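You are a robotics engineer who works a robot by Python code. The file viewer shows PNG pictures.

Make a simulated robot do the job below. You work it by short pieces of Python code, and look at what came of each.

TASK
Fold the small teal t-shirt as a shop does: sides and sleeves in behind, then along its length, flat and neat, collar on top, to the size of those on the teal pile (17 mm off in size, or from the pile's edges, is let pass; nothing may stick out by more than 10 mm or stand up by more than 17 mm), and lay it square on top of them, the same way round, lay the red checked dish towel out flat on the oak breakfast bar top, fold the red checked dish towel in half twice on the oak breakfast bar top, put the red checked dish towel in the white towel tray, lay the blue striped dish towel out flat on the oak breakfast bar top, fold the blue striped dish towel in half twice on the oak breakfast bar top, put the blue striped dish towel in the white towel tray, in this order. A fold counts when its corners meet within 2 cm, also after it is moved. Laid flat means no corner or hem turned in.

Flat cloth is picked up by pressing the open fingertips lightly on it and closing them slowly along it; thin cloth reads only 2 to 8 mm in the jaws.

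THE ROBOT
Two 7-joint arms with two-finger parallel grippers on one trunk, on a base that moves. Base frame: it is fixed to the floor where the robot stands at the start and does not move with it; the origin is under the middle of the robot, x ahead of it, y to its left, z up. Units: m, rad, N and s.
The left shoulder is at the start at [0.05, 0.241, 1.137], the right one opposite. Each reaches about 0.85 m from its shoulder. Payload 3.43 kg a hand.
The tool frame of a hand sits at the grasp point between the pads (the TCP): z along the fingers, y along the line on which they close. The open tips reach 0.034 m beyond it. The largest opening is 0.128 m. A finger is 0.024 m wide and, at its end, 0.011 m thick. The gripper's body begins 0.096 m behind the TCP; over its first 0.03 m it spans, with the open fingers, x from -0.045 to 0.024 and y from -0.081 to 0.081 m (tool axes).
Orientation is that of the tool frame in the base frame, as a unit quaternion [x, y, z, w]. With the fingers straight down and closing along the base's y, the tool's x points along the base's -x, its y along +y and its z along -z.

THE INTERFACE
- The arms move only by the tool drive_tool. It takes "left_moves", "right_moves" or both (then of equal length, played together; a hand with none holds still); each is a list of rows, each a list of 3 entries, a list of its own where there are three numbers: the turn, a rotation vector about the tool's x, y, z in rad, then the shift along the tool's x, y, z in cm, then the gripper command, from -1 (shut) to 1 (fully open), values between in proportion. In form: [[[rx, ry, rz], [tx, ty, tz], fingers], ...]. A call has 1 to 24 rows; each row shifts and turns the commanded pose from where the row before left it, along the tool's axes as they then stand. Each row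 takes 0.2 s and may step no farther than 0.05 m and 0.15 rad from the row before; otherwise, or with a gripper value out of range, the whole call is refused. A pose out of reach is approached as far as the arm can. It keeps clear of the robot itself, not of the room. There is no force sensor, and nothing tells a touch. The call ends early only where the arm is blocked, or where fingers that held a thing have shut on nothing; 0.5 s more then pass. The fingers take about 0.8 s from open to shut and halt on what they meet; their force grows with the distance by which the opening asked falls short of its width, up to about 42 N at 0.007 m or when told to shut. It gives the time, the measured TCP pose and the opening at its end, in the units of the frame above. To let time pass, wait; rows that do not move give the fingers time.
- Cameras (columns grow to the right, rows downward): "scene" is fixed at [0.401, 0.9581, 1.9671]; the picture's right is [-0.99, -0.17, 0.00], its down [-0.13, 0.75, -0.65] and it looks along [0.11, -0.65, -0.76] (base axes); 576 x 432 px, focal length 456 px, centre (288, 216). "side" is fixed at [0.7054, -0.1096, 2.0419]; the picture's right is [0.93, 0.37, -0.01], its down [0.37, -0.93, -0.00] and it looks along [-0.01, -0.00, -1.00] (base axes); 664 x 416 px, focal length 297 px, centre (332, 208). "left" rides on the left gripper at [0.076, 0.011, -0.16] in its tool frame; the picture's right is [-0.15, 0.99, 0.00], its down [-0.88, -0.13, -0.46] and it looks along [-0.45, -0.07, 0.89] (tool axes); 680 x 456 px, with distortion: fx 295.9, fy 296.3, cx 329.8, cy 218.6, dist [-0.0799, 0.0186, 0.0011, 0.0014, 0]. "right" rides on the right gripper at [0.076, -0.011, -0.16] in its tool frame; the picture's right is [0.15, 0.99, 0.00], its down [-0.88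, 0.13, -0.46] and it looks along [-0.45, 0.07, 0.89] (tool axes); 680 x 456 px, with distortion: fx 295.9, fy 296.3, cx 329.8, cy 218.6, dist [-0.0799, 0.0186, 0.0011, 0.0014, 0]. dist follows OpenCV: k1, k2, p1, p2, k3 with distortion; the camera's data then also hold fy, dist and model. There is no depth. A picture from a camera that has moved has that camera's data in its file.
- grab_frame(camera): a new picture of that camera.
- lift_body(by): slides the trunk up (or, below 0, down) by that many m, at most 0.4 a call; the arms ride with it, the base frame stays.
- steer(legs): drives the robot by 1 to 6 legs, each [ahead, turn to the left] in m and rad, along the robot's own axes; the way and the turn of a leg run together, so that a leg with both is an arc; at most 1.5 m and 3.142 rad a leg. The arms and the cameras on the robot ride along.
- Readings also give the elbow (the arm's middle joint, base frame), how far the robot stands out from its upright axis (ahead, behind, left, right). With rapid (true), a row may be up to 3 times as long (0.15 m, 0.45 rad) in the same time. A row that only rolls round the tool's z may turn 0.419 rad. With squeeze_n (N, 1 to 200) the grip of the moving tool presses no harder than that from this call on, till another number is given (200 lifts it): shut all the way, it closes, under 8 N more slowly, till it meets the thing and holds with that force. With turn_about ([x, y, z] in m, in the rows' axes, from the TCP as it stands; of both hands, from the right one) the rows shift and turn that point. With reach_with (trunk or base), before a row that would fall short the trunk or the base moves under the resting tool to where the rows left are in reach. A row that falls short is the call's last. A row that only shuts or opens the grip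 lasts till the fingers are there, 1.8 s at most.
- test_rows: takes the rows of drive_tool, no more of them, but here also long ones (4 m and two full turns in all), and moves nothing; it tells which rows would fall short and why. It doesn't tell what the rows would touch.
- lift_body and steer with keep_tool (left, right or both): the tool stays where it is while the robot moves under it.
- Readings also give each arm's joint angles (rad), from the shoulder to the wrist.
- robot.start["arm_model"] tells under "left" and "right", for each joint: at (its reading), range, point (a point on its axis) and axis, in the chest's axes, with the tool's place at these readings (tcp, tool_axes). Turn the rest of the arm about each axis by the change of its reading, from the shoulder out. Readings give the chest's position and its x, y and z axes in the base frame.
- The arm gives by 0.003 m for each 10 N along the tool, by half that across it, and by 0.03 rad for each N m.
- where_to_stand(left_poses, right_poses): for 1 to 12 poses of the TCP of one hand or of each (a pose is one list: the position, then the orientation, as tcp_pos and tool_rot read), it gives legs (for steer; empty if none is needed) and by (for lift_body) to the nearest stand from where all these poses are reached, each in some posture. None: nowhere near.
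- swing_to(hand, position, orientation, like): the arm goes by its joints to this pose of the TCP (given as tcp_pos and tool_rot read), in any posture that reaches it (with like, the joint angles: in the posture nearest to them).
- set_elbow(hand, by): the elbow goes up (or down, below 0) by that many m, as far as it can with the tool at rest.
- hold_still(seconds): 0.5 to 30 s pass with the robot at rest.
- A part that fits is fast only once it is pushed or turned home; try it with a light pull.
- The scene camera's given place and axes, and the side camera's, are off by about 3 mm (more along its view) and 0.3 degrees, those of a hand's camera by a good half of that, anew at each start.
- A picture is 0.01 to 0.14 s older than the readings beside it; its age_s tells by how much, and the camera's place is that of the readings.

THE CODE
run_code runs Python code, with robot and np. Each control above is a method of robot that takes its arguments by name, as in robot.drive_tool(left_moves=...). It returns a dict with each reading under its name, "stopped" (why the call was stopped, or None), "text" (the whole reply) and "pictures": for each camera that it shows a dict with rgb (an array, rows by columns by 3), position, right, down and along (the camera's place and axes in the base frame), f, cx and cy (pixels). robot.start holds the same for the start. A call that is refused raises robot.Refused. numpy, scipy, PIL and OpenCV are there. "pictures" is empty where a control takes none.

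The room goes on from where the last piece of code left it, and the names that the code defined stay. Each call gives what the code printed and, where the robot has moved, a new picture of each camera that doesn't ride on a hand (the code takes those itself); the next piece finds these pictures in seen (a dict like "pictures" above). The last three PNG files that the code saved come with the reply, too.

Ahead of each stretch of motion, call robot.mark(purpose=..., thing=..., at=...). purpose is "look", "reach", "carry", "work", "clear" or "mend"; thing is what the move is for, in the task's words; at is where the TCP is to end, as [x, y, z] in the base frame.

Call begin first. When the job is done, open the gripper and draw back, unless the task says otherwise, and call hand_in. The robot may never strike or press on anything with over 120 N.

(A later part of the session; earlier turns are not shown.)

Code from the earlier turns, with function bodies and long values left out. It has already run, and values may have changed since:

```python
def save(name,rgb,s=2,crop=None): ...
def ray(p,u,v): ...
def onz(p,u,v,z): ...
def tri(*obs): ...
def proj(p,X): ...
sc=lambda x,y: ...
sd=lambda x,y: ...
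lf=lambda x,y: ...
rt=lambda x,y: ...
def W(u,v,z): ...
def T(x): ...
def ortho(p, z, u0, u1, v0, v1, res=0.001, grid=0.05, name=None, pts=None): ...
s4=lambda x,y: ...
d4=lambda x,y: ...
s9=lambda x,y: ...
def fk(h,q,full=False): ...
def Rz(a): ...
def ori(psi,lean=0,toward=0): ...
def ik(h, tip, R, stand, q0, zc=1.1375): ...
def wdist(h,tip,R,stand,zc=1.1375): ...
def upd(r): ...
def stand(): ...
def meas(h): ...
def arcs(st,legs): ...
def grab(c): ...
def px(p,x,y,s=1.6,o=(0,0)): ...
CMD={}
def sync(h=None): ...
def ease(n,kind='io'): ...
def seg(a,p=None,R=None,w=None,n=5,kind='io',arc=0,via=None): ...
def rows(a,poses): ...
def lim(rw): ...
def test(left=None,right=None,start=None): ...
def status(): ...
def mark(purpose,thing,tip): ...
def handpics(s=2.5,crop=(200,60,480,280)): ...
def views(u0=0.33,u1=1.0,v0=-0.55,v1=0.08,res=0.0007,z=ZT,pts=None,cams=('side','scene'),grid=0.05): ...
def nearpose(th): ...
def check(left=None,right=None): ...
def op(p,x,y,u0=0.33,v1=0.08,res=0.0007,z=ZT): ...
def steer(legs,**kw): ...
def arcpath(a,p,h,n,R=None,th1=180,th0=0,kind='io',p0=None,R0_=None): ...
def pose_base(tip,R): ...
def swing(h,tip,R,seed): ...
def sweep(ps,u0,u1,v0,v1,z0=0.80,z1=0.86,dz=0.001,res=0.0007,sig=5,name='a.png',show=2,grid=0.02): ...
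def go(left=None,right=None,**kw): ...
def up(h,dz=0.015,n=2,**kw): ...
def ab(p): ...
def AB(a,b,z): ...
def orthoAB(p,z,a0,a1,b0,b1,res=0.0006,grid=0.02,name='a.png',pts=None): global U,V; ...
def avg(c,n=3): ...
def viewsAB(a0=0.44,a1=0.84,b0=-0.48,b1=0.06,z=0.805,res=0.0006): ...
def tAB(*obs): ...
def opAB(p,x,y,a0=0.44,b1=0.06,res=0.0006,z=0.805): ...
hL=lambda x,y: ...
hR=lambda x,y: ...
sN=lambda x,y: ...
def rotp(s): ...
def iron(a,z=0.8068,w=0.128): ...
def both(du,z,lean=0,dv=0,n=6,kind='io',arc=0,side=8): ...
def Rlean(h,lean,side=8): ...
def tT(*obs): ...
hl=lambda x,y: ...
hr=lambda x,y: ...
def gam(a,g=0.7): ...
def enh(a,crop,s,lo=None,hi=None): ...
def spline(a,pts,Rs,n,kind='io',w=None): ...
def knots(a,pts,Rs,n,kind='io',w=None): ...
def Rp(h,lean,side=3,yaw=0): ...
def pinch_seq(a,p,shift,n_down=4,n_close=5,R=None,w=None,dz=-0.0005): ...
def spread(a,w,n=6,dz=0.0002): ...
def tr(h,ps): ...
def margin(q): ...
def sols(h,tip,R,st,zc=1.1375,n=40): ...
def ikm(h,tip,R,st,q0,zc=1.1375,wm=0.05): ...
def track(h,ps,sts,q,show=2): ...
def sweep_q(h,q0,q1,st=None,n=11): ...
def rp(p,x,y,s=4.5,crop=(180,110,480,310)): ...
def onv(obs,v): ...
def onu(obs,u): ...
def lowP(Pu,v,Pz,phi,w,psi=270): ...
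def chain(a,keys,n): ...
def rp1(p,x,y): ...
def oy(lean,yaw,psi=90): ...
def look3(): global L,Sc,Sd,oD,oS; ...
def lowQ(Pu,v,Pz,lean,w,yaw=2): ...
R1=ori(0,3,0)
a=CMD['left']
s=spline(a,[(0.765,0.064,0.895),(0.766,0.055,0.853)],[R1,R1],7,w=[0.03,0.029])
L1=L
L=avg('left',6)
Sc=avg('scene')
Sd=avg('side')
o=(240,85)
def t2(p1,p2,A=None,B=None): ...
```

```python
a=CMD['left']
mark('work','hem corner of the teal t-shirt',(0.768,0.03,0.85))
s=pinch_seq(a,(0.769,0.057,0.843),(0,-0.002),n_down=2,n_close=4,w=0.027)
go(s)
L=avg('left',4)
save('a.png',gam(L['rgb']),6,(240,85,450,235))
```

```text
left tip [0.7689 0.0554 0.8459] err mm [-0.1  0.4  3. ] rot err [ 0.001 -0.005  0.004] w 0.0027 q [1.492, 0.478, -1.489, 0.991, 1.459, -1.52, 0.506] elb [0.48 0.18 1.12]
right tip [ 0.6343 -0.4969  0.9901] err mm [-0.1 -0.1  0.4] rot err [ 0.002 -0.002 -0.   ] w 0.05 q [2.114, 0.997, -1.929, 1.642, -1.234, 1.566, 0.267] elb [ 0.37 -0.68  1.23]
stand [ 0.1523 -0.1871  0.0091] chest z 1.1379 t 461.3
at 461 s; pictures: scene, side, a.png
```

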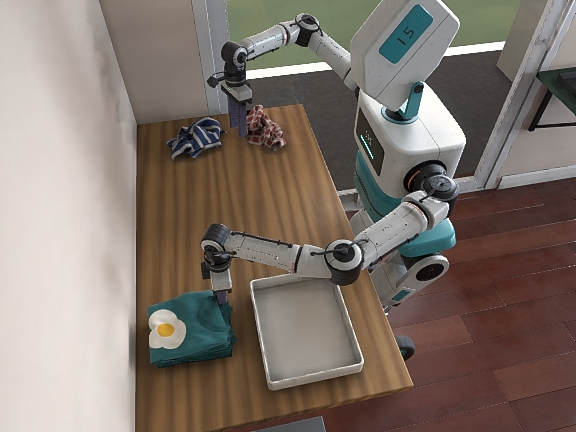

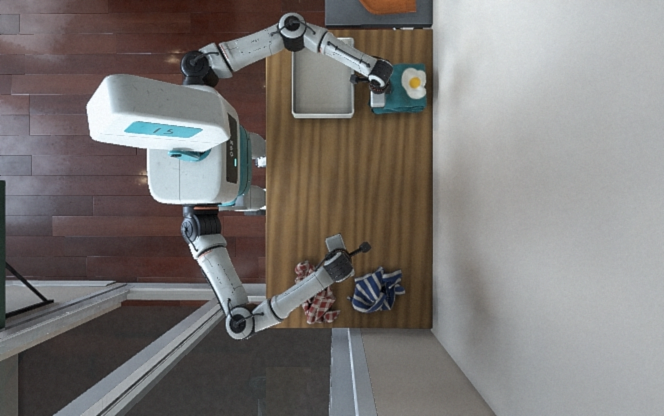

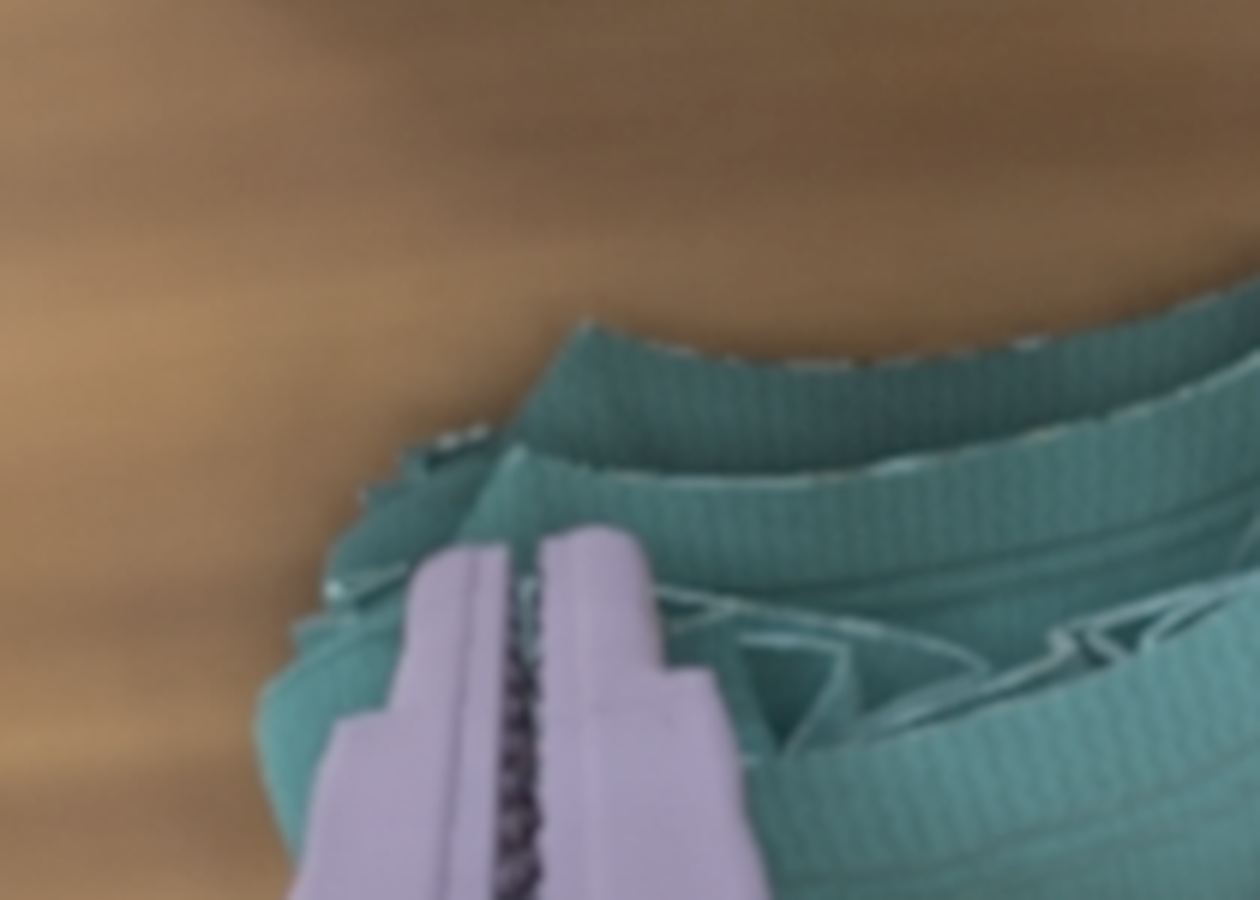

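```python
Sc=avg('scene');Sd=avg('side')
save('a.png',gam(L['rgb']),3,(200,80,560,320))
save('c.png',gam(Sc['rgb']),7,(110,240,260,385))
save('b.png',gam(Sd['rgb']),9,(350,30,450,130))
```

```text
at 461 s; pictures: a.png, c.png, b.png
```

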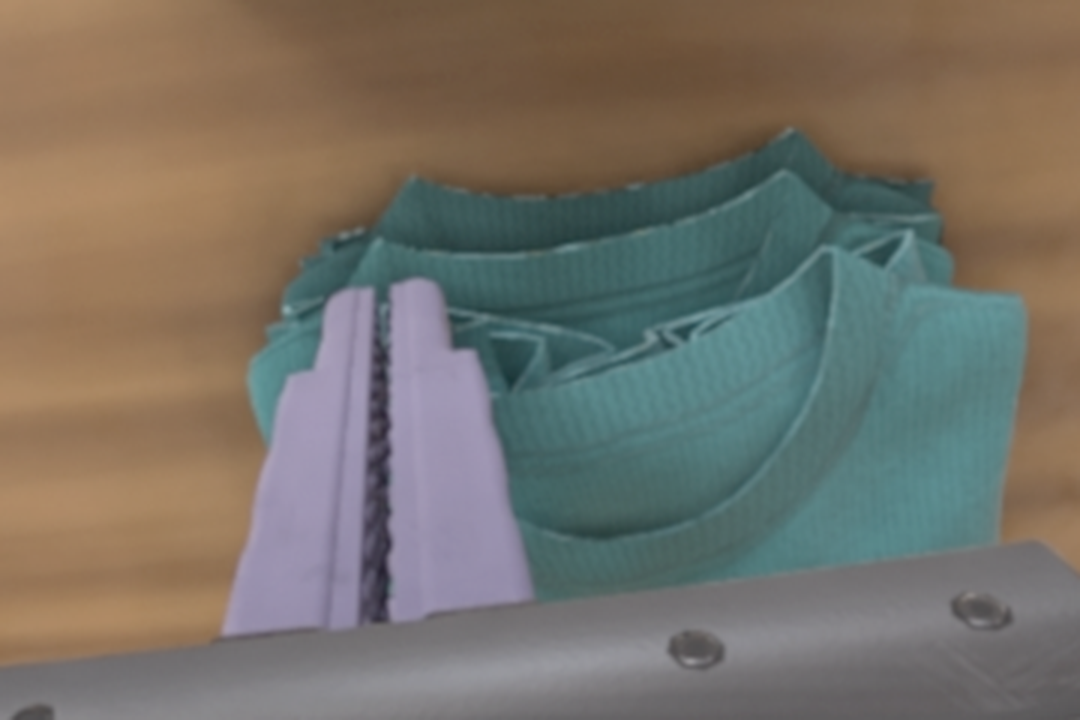

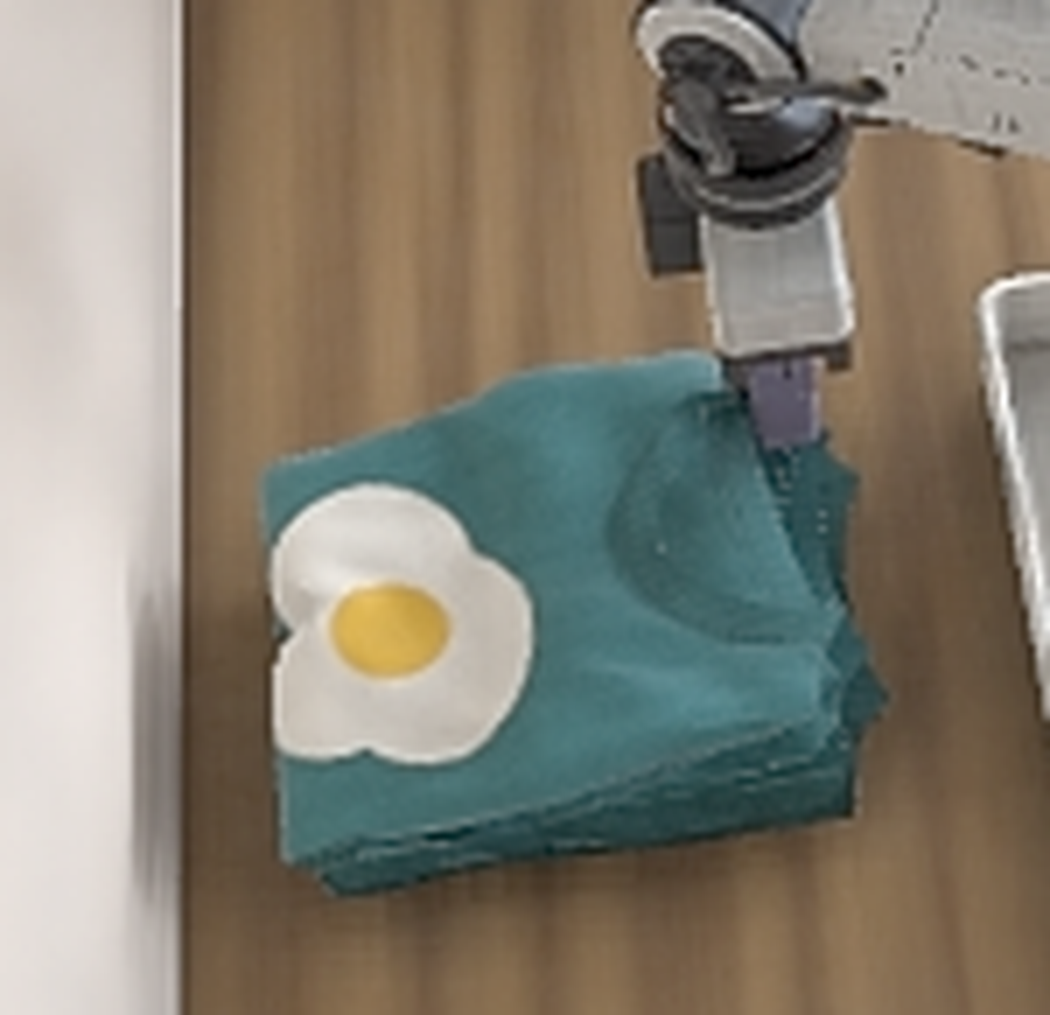

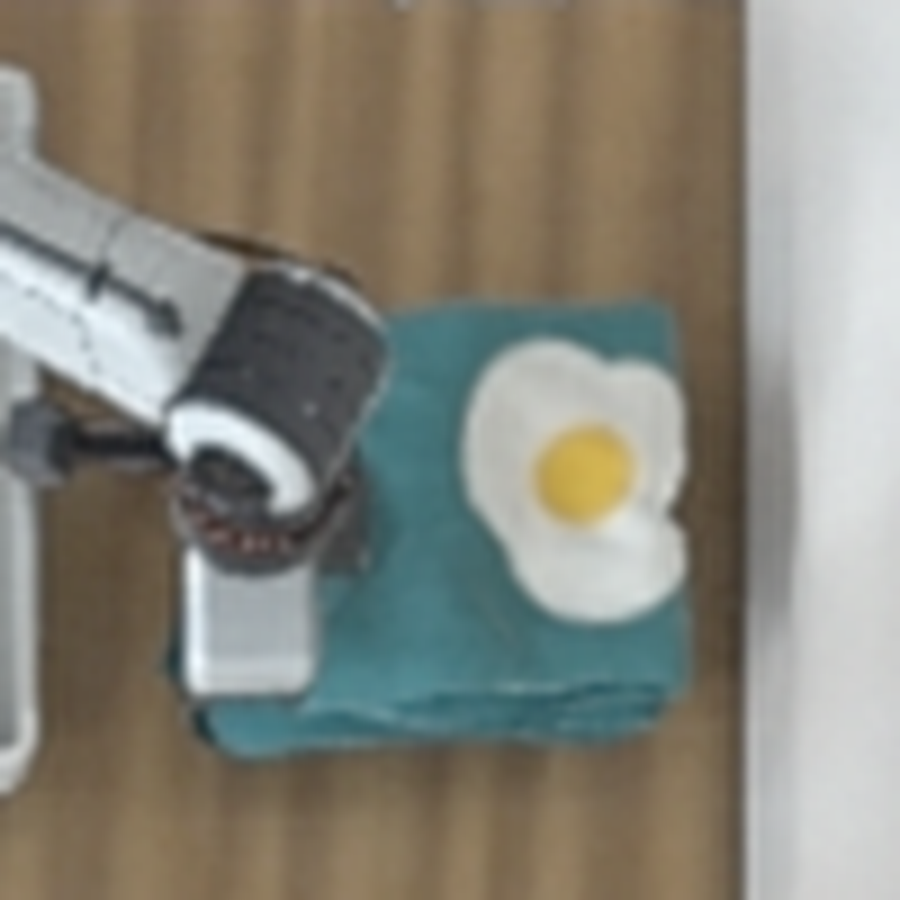

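```python
a=CMD['left']
s=spline(a,[(0.7685,0.052,0.849),(0.767,0.041,0.851)],[R1,R1],4)
go(s)
L=avg('left',4);Sc=avg('scene');Sd=avg('side')
save('a.png',gam(L['rgb']),4,(220,80,560,300))
save('c.png',gam(Sc['rgb']),7,(110,240,260,385))
save('b.png',gam(Sd['rgb']),9,(350,30,450,130))
```

```text
left tip [0.7671 0.0406 0.8523] err mm [ 0.1 -0.4  1.3] rot err [-0.001 -0.003  0.004] w 0.0027 q [1.499, 0.457, -1.482, 1.004, 1.457, -1.538, 0.538] elb [0.48 0.18 1.12]
right tip [ 0.6346 -0.497   0.99  ] err mm [ 0.2 -0.1  0.3] rot err [ 0.002 -0.002 -0.   ] w 0.05 q [2.114, 0.997, -1.929, 1.641, -1.234, 1.566, 0.267] elb [ 0.37 -0.68  1.23]
stand [ 0.1523 -0.1872  0.0091] chest z 1.1379 t 462.5
at 463 s; pictures: scene, side, a.png, c.png, b.png
```

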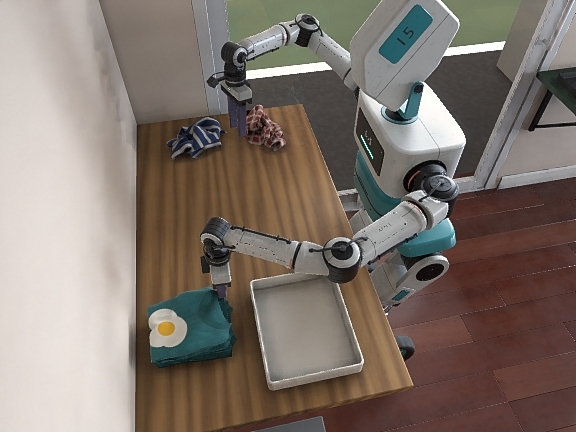

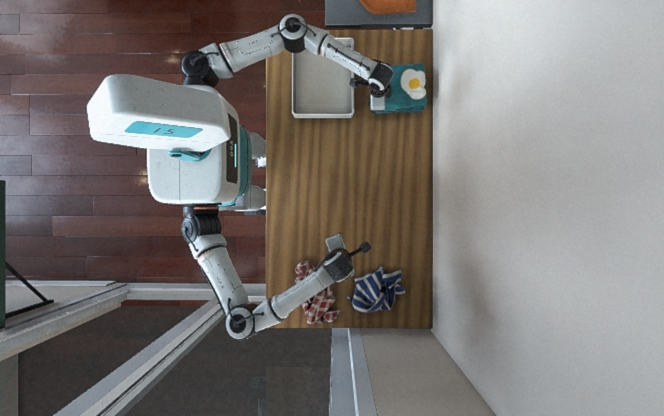

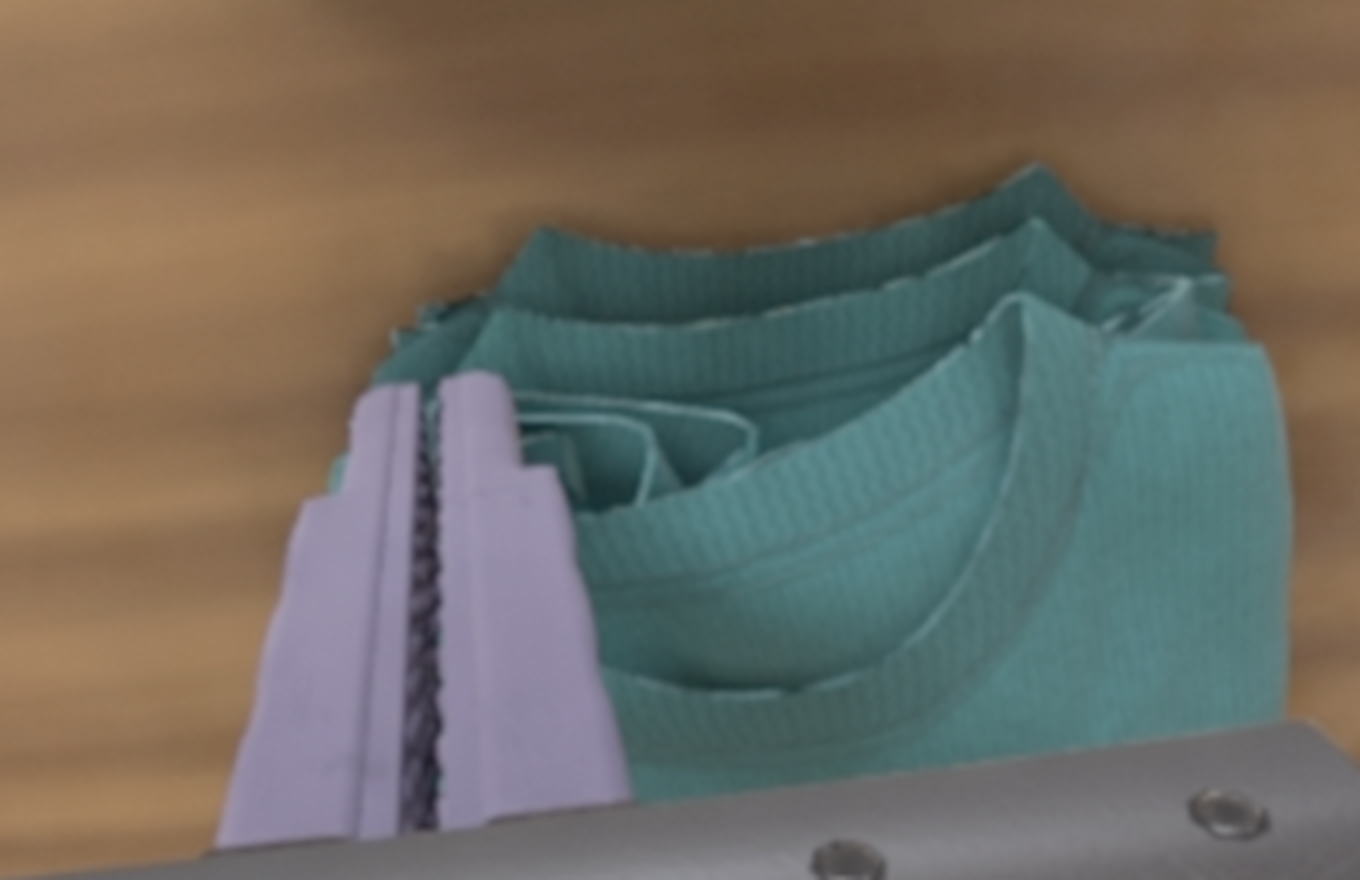

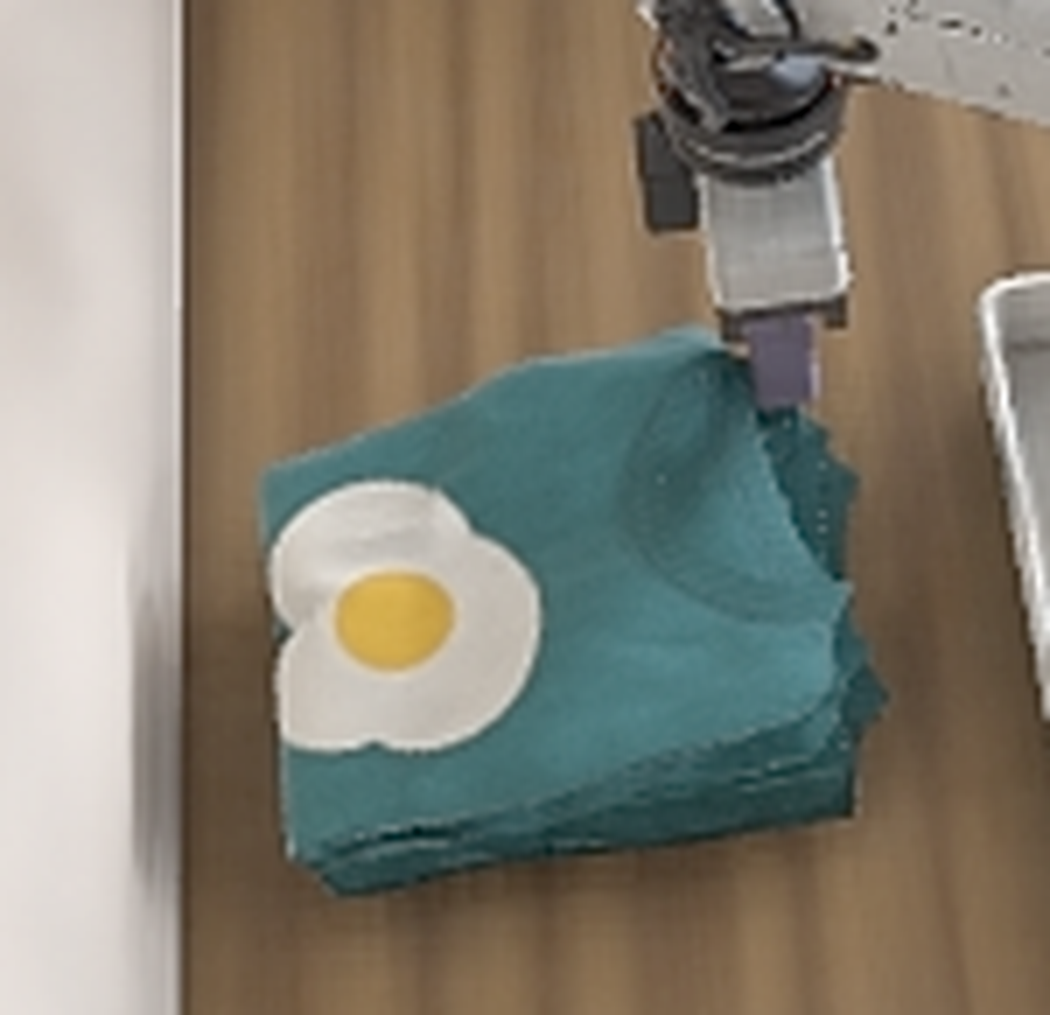

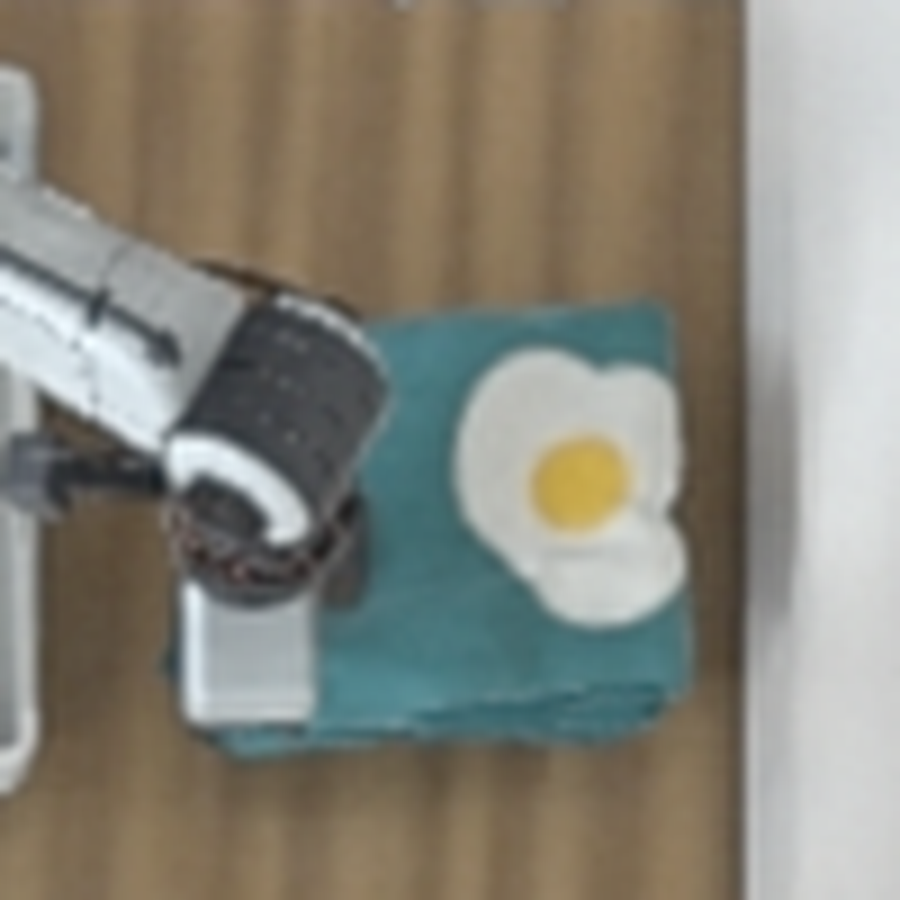

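```python
a=CMD['left']
mark('mend','hem corner of the teal t-shirt',(0.761,0.044,0.85))
s=seg(a,(0.767,0.043,0.851),w=0.016,n=3,kind='l')
s+=seg(s[-1],(0.761,0.044,0.850),w=0.026,n=3,kind='l')
go(s)
def lk():
    global L,Sc,Sd
    L=avg('left',4);Sc=avg('scene');Sd=avg('side')
    save('a.png',gam(L['rgb']),4,(220,80,560,300))
    save('c.png',gam(Sc['rgb']),7,(110,240,260,385))
    save('b.png',gam(Sd['rgb']),9,(350,30,450,130))
lk()
```

```text
left tip [0.7607 0.0441 0.8519] err mm [-0.3  0.1  1.9] rot err [-0.001 -0.005 -0.   ] w 0.0256 q [1.496, 0.489, -1.478, 1.054, 1.456, -1.538, 0.552] elb [0.48 0.18 1.12]
right tip [ 0.6346 -0.4968  0.9901] err mm [0.2 0.  0.4] rot err [ 0.002 -0.002 -0.   ] w 0.05 q [2.114, 0.997, -1.929, 1.641, -1.234, 1.566, 0.267] elb [ 0.37 -0.68  1.23]
stand [ 0.1523 -0.1871  0.0091] chest z 1.1379 t 464.7
at 465 s; pictures: scene, side, a.png, c.png, b.png
```

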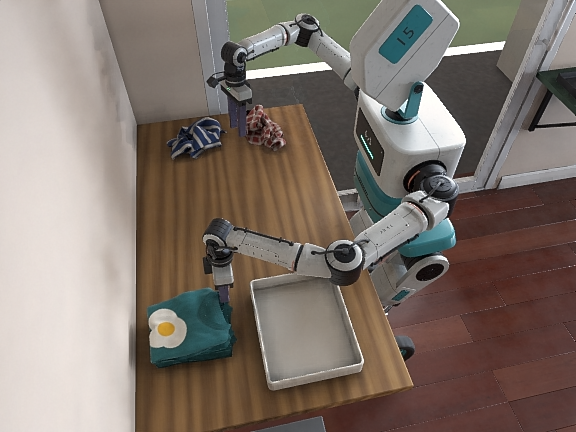

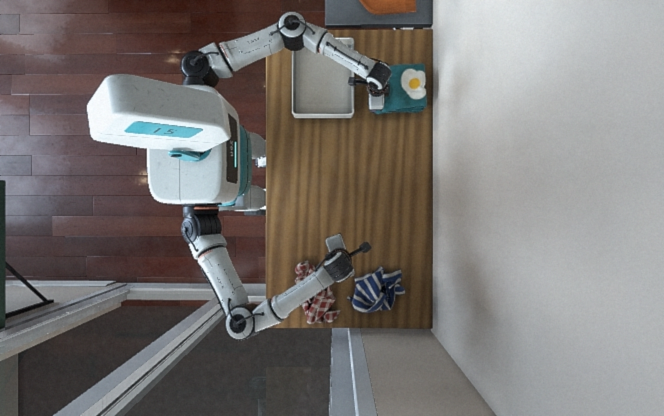

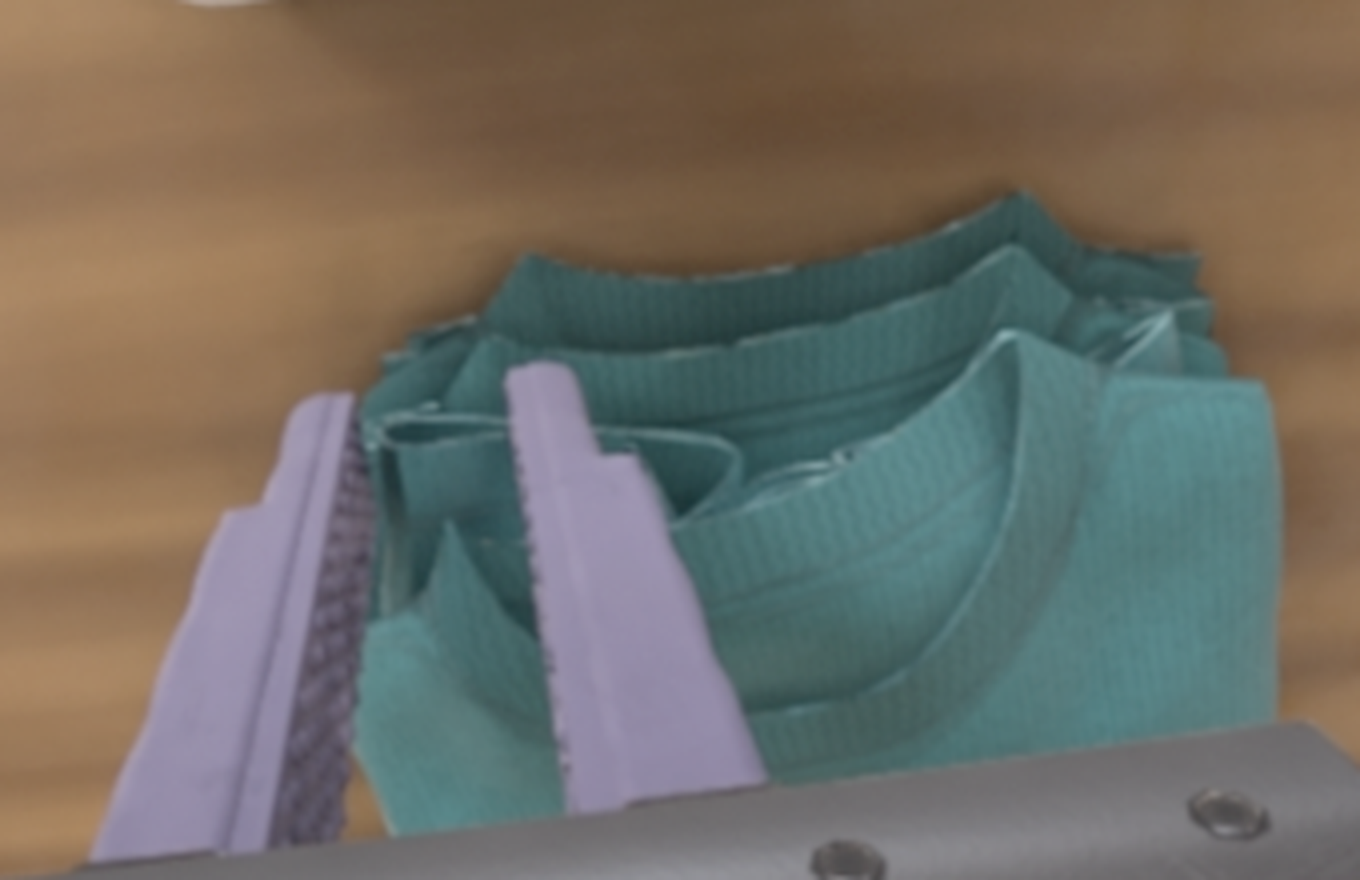

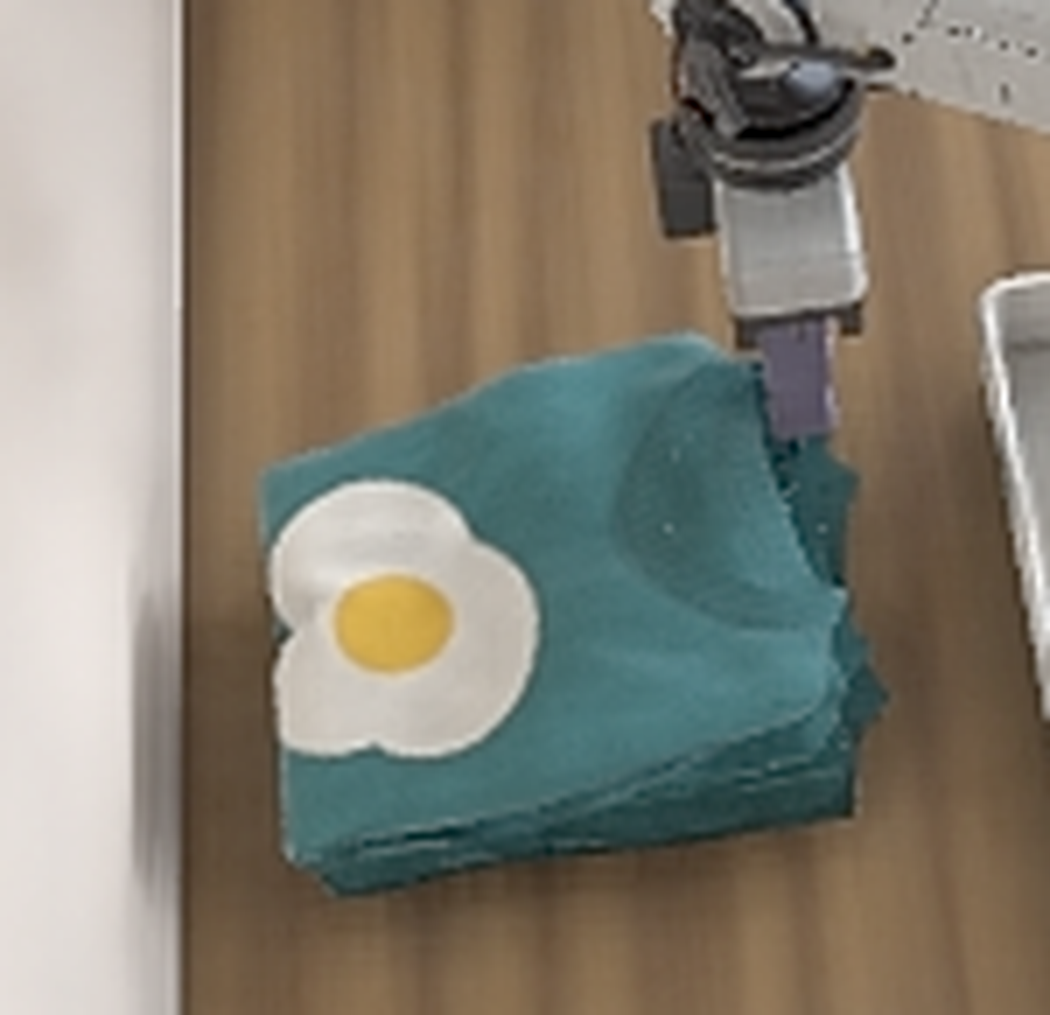

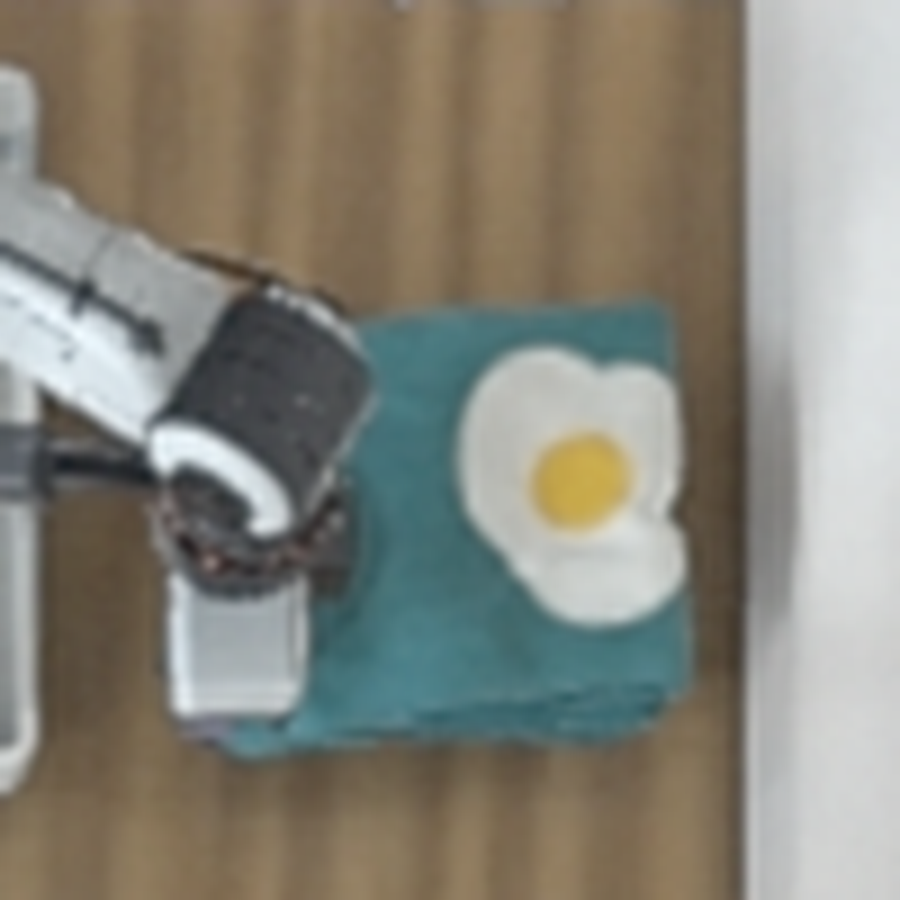

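```python
a=CMD['left']
mark('work','hem corner of the teal t-shirt',(0.759,0.024,0.848))
s=seg(a,(0.759,0.042,0.846),w=0.024,n=2,kind='l')
s+=seg(s[-1],(0.759,0.037,0.8455),w=0.0,n=4,kind='l')
s+=[(s[-1][0]+[0,0,0.0003],R1,0.0),(s[-1][0]+[0,0,0.0006],R1,0.0)]
s+=spline(s[-1],[(0.759,0.033,0.849),(0.760,0.023,0.848)],[R1,R1],4)
go(s);lk()
```

```text
left tip [0.7598 0.0231 0.8493] err mm [-0.2  0.1  1.3] rot err [ 0.004  0.001 -0.   ] w 0.0023 q [1.489, 0.443, -1.475, 1.044, 1.447, -1.545, 0.586] elb [0.49 0.17 1.12]
right tip [ 0.6346 -0.4969  0.99  ] err mm [ 0.2 -0.1  0.3] rot err [0. 0. 0.] w 0.05 q [2.114, 0.997, -1.929, 1.641, -1.234, 1.566, 0.267] elb [ 0.37 -0.68  1.23]
stand [ 0.1523 -0.1871  0.0091] chest z 1.1379 t 467.5
at 473 s; pictures: scene, side, a.png, c.png, b.png
```

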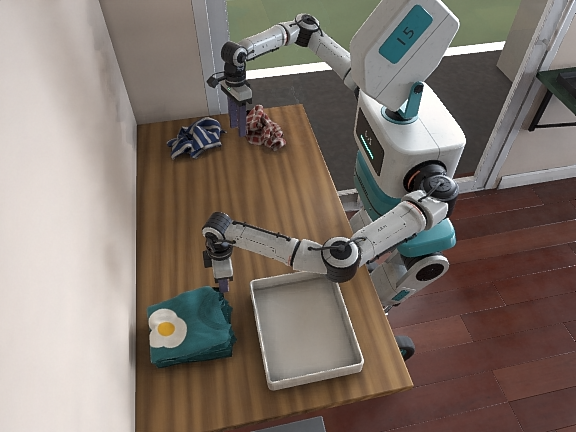

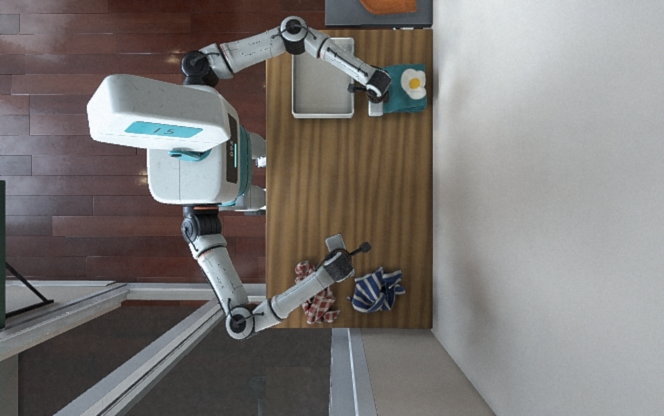

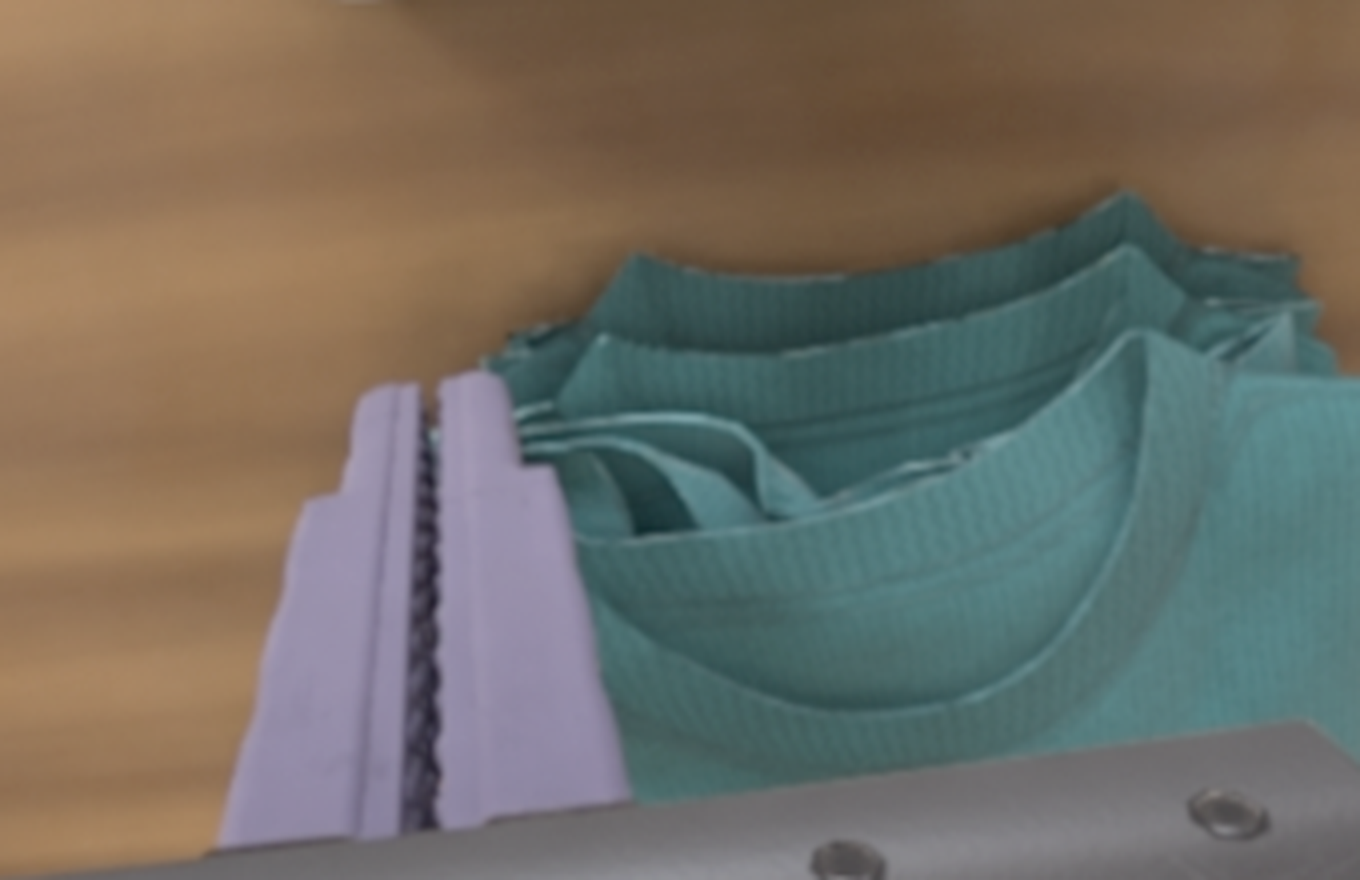

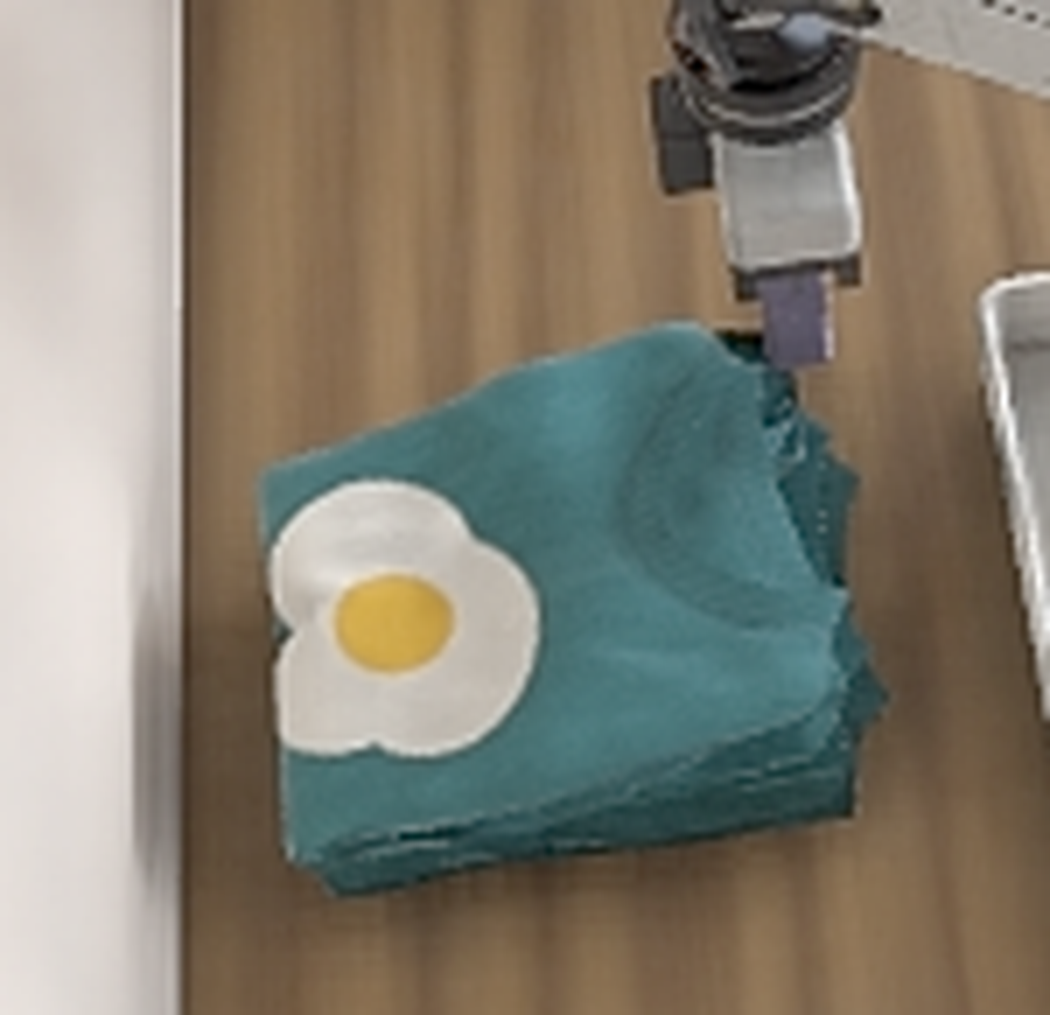

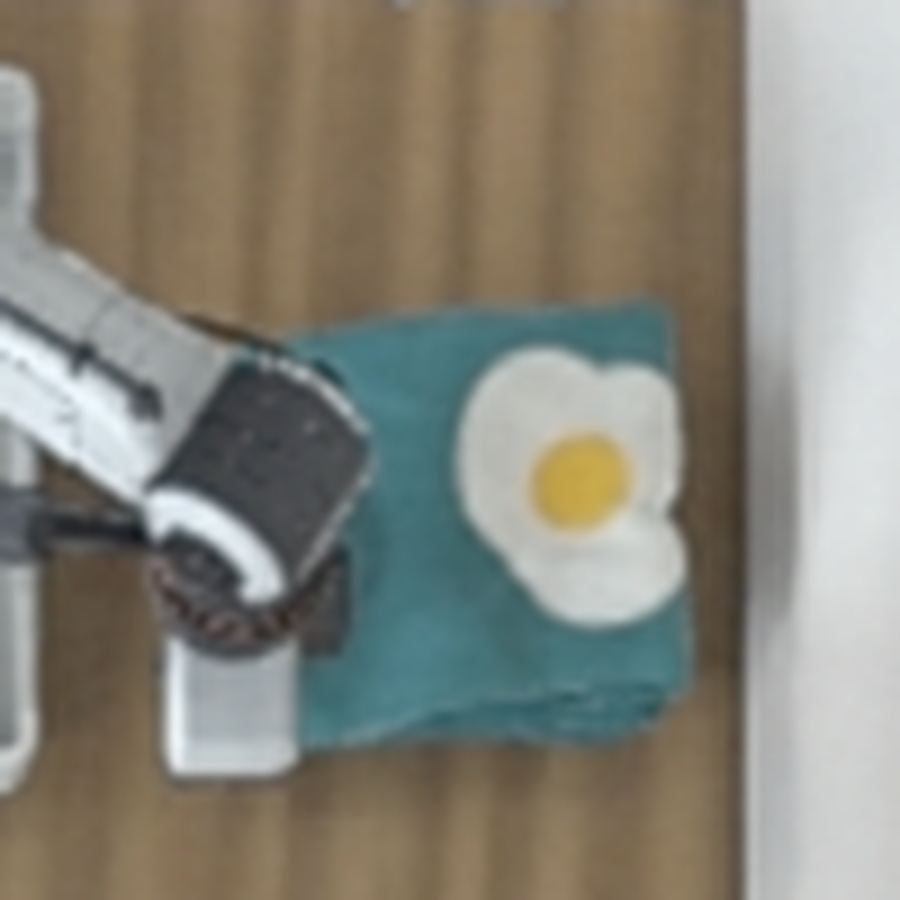

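```python
a=CMD['left']
mark('reach','other hem corner of the teal t-shirt',(0.755,0.165,0.89))
s=seg(a,(0.760,0.016,0.848),w=0.018,n=3,kind='l')
s+=spline(s[-1],[(0.752,0.018,0.875),(0.748,0.07,0.90),(0.753,0.165,0.895)],[R1,R1,R1],9,w=[0.024,0.026,0.026])
go(s)
L0=L
L=avg('left',4);Sc=avg('scene');Sd=avg('side')
save('a.png',gam(L['rgb']),4.5,(130,80,430,290))
save('c.png',gam(Sc['rgb']),7,(110,240,260,385))
save('b.png',gam(Sd['rgb']),9,(350,30,450,130))
```

```text
left tip [0.7529 0.1653 0.8956] err mm [-0.1  0.3  0.6] rot err [ 0.     0.001 -0.   ] w 0.0243 q [1.56, 0.689, -1.45, 1.014, 1.487, -1.614, 0.311] elb [0.45 0.24 1.14]
right tip [ 0.6346 -0.4969  0.9897] err mm [ 0.2 -0.1  0. ] rot err [0. 0. 0.] w 0.05 q [2.112, 0.998, -1.93, 1.644, -1.236, 1.562, 0.267] elb [ 0.37 -0.68  1.23]
stand [ 0.1523 -0.1871  0.0091] chest z 1.1393 t 476.9
at 477 s; pictures: scene, side, a.png, c.png, b.png
```

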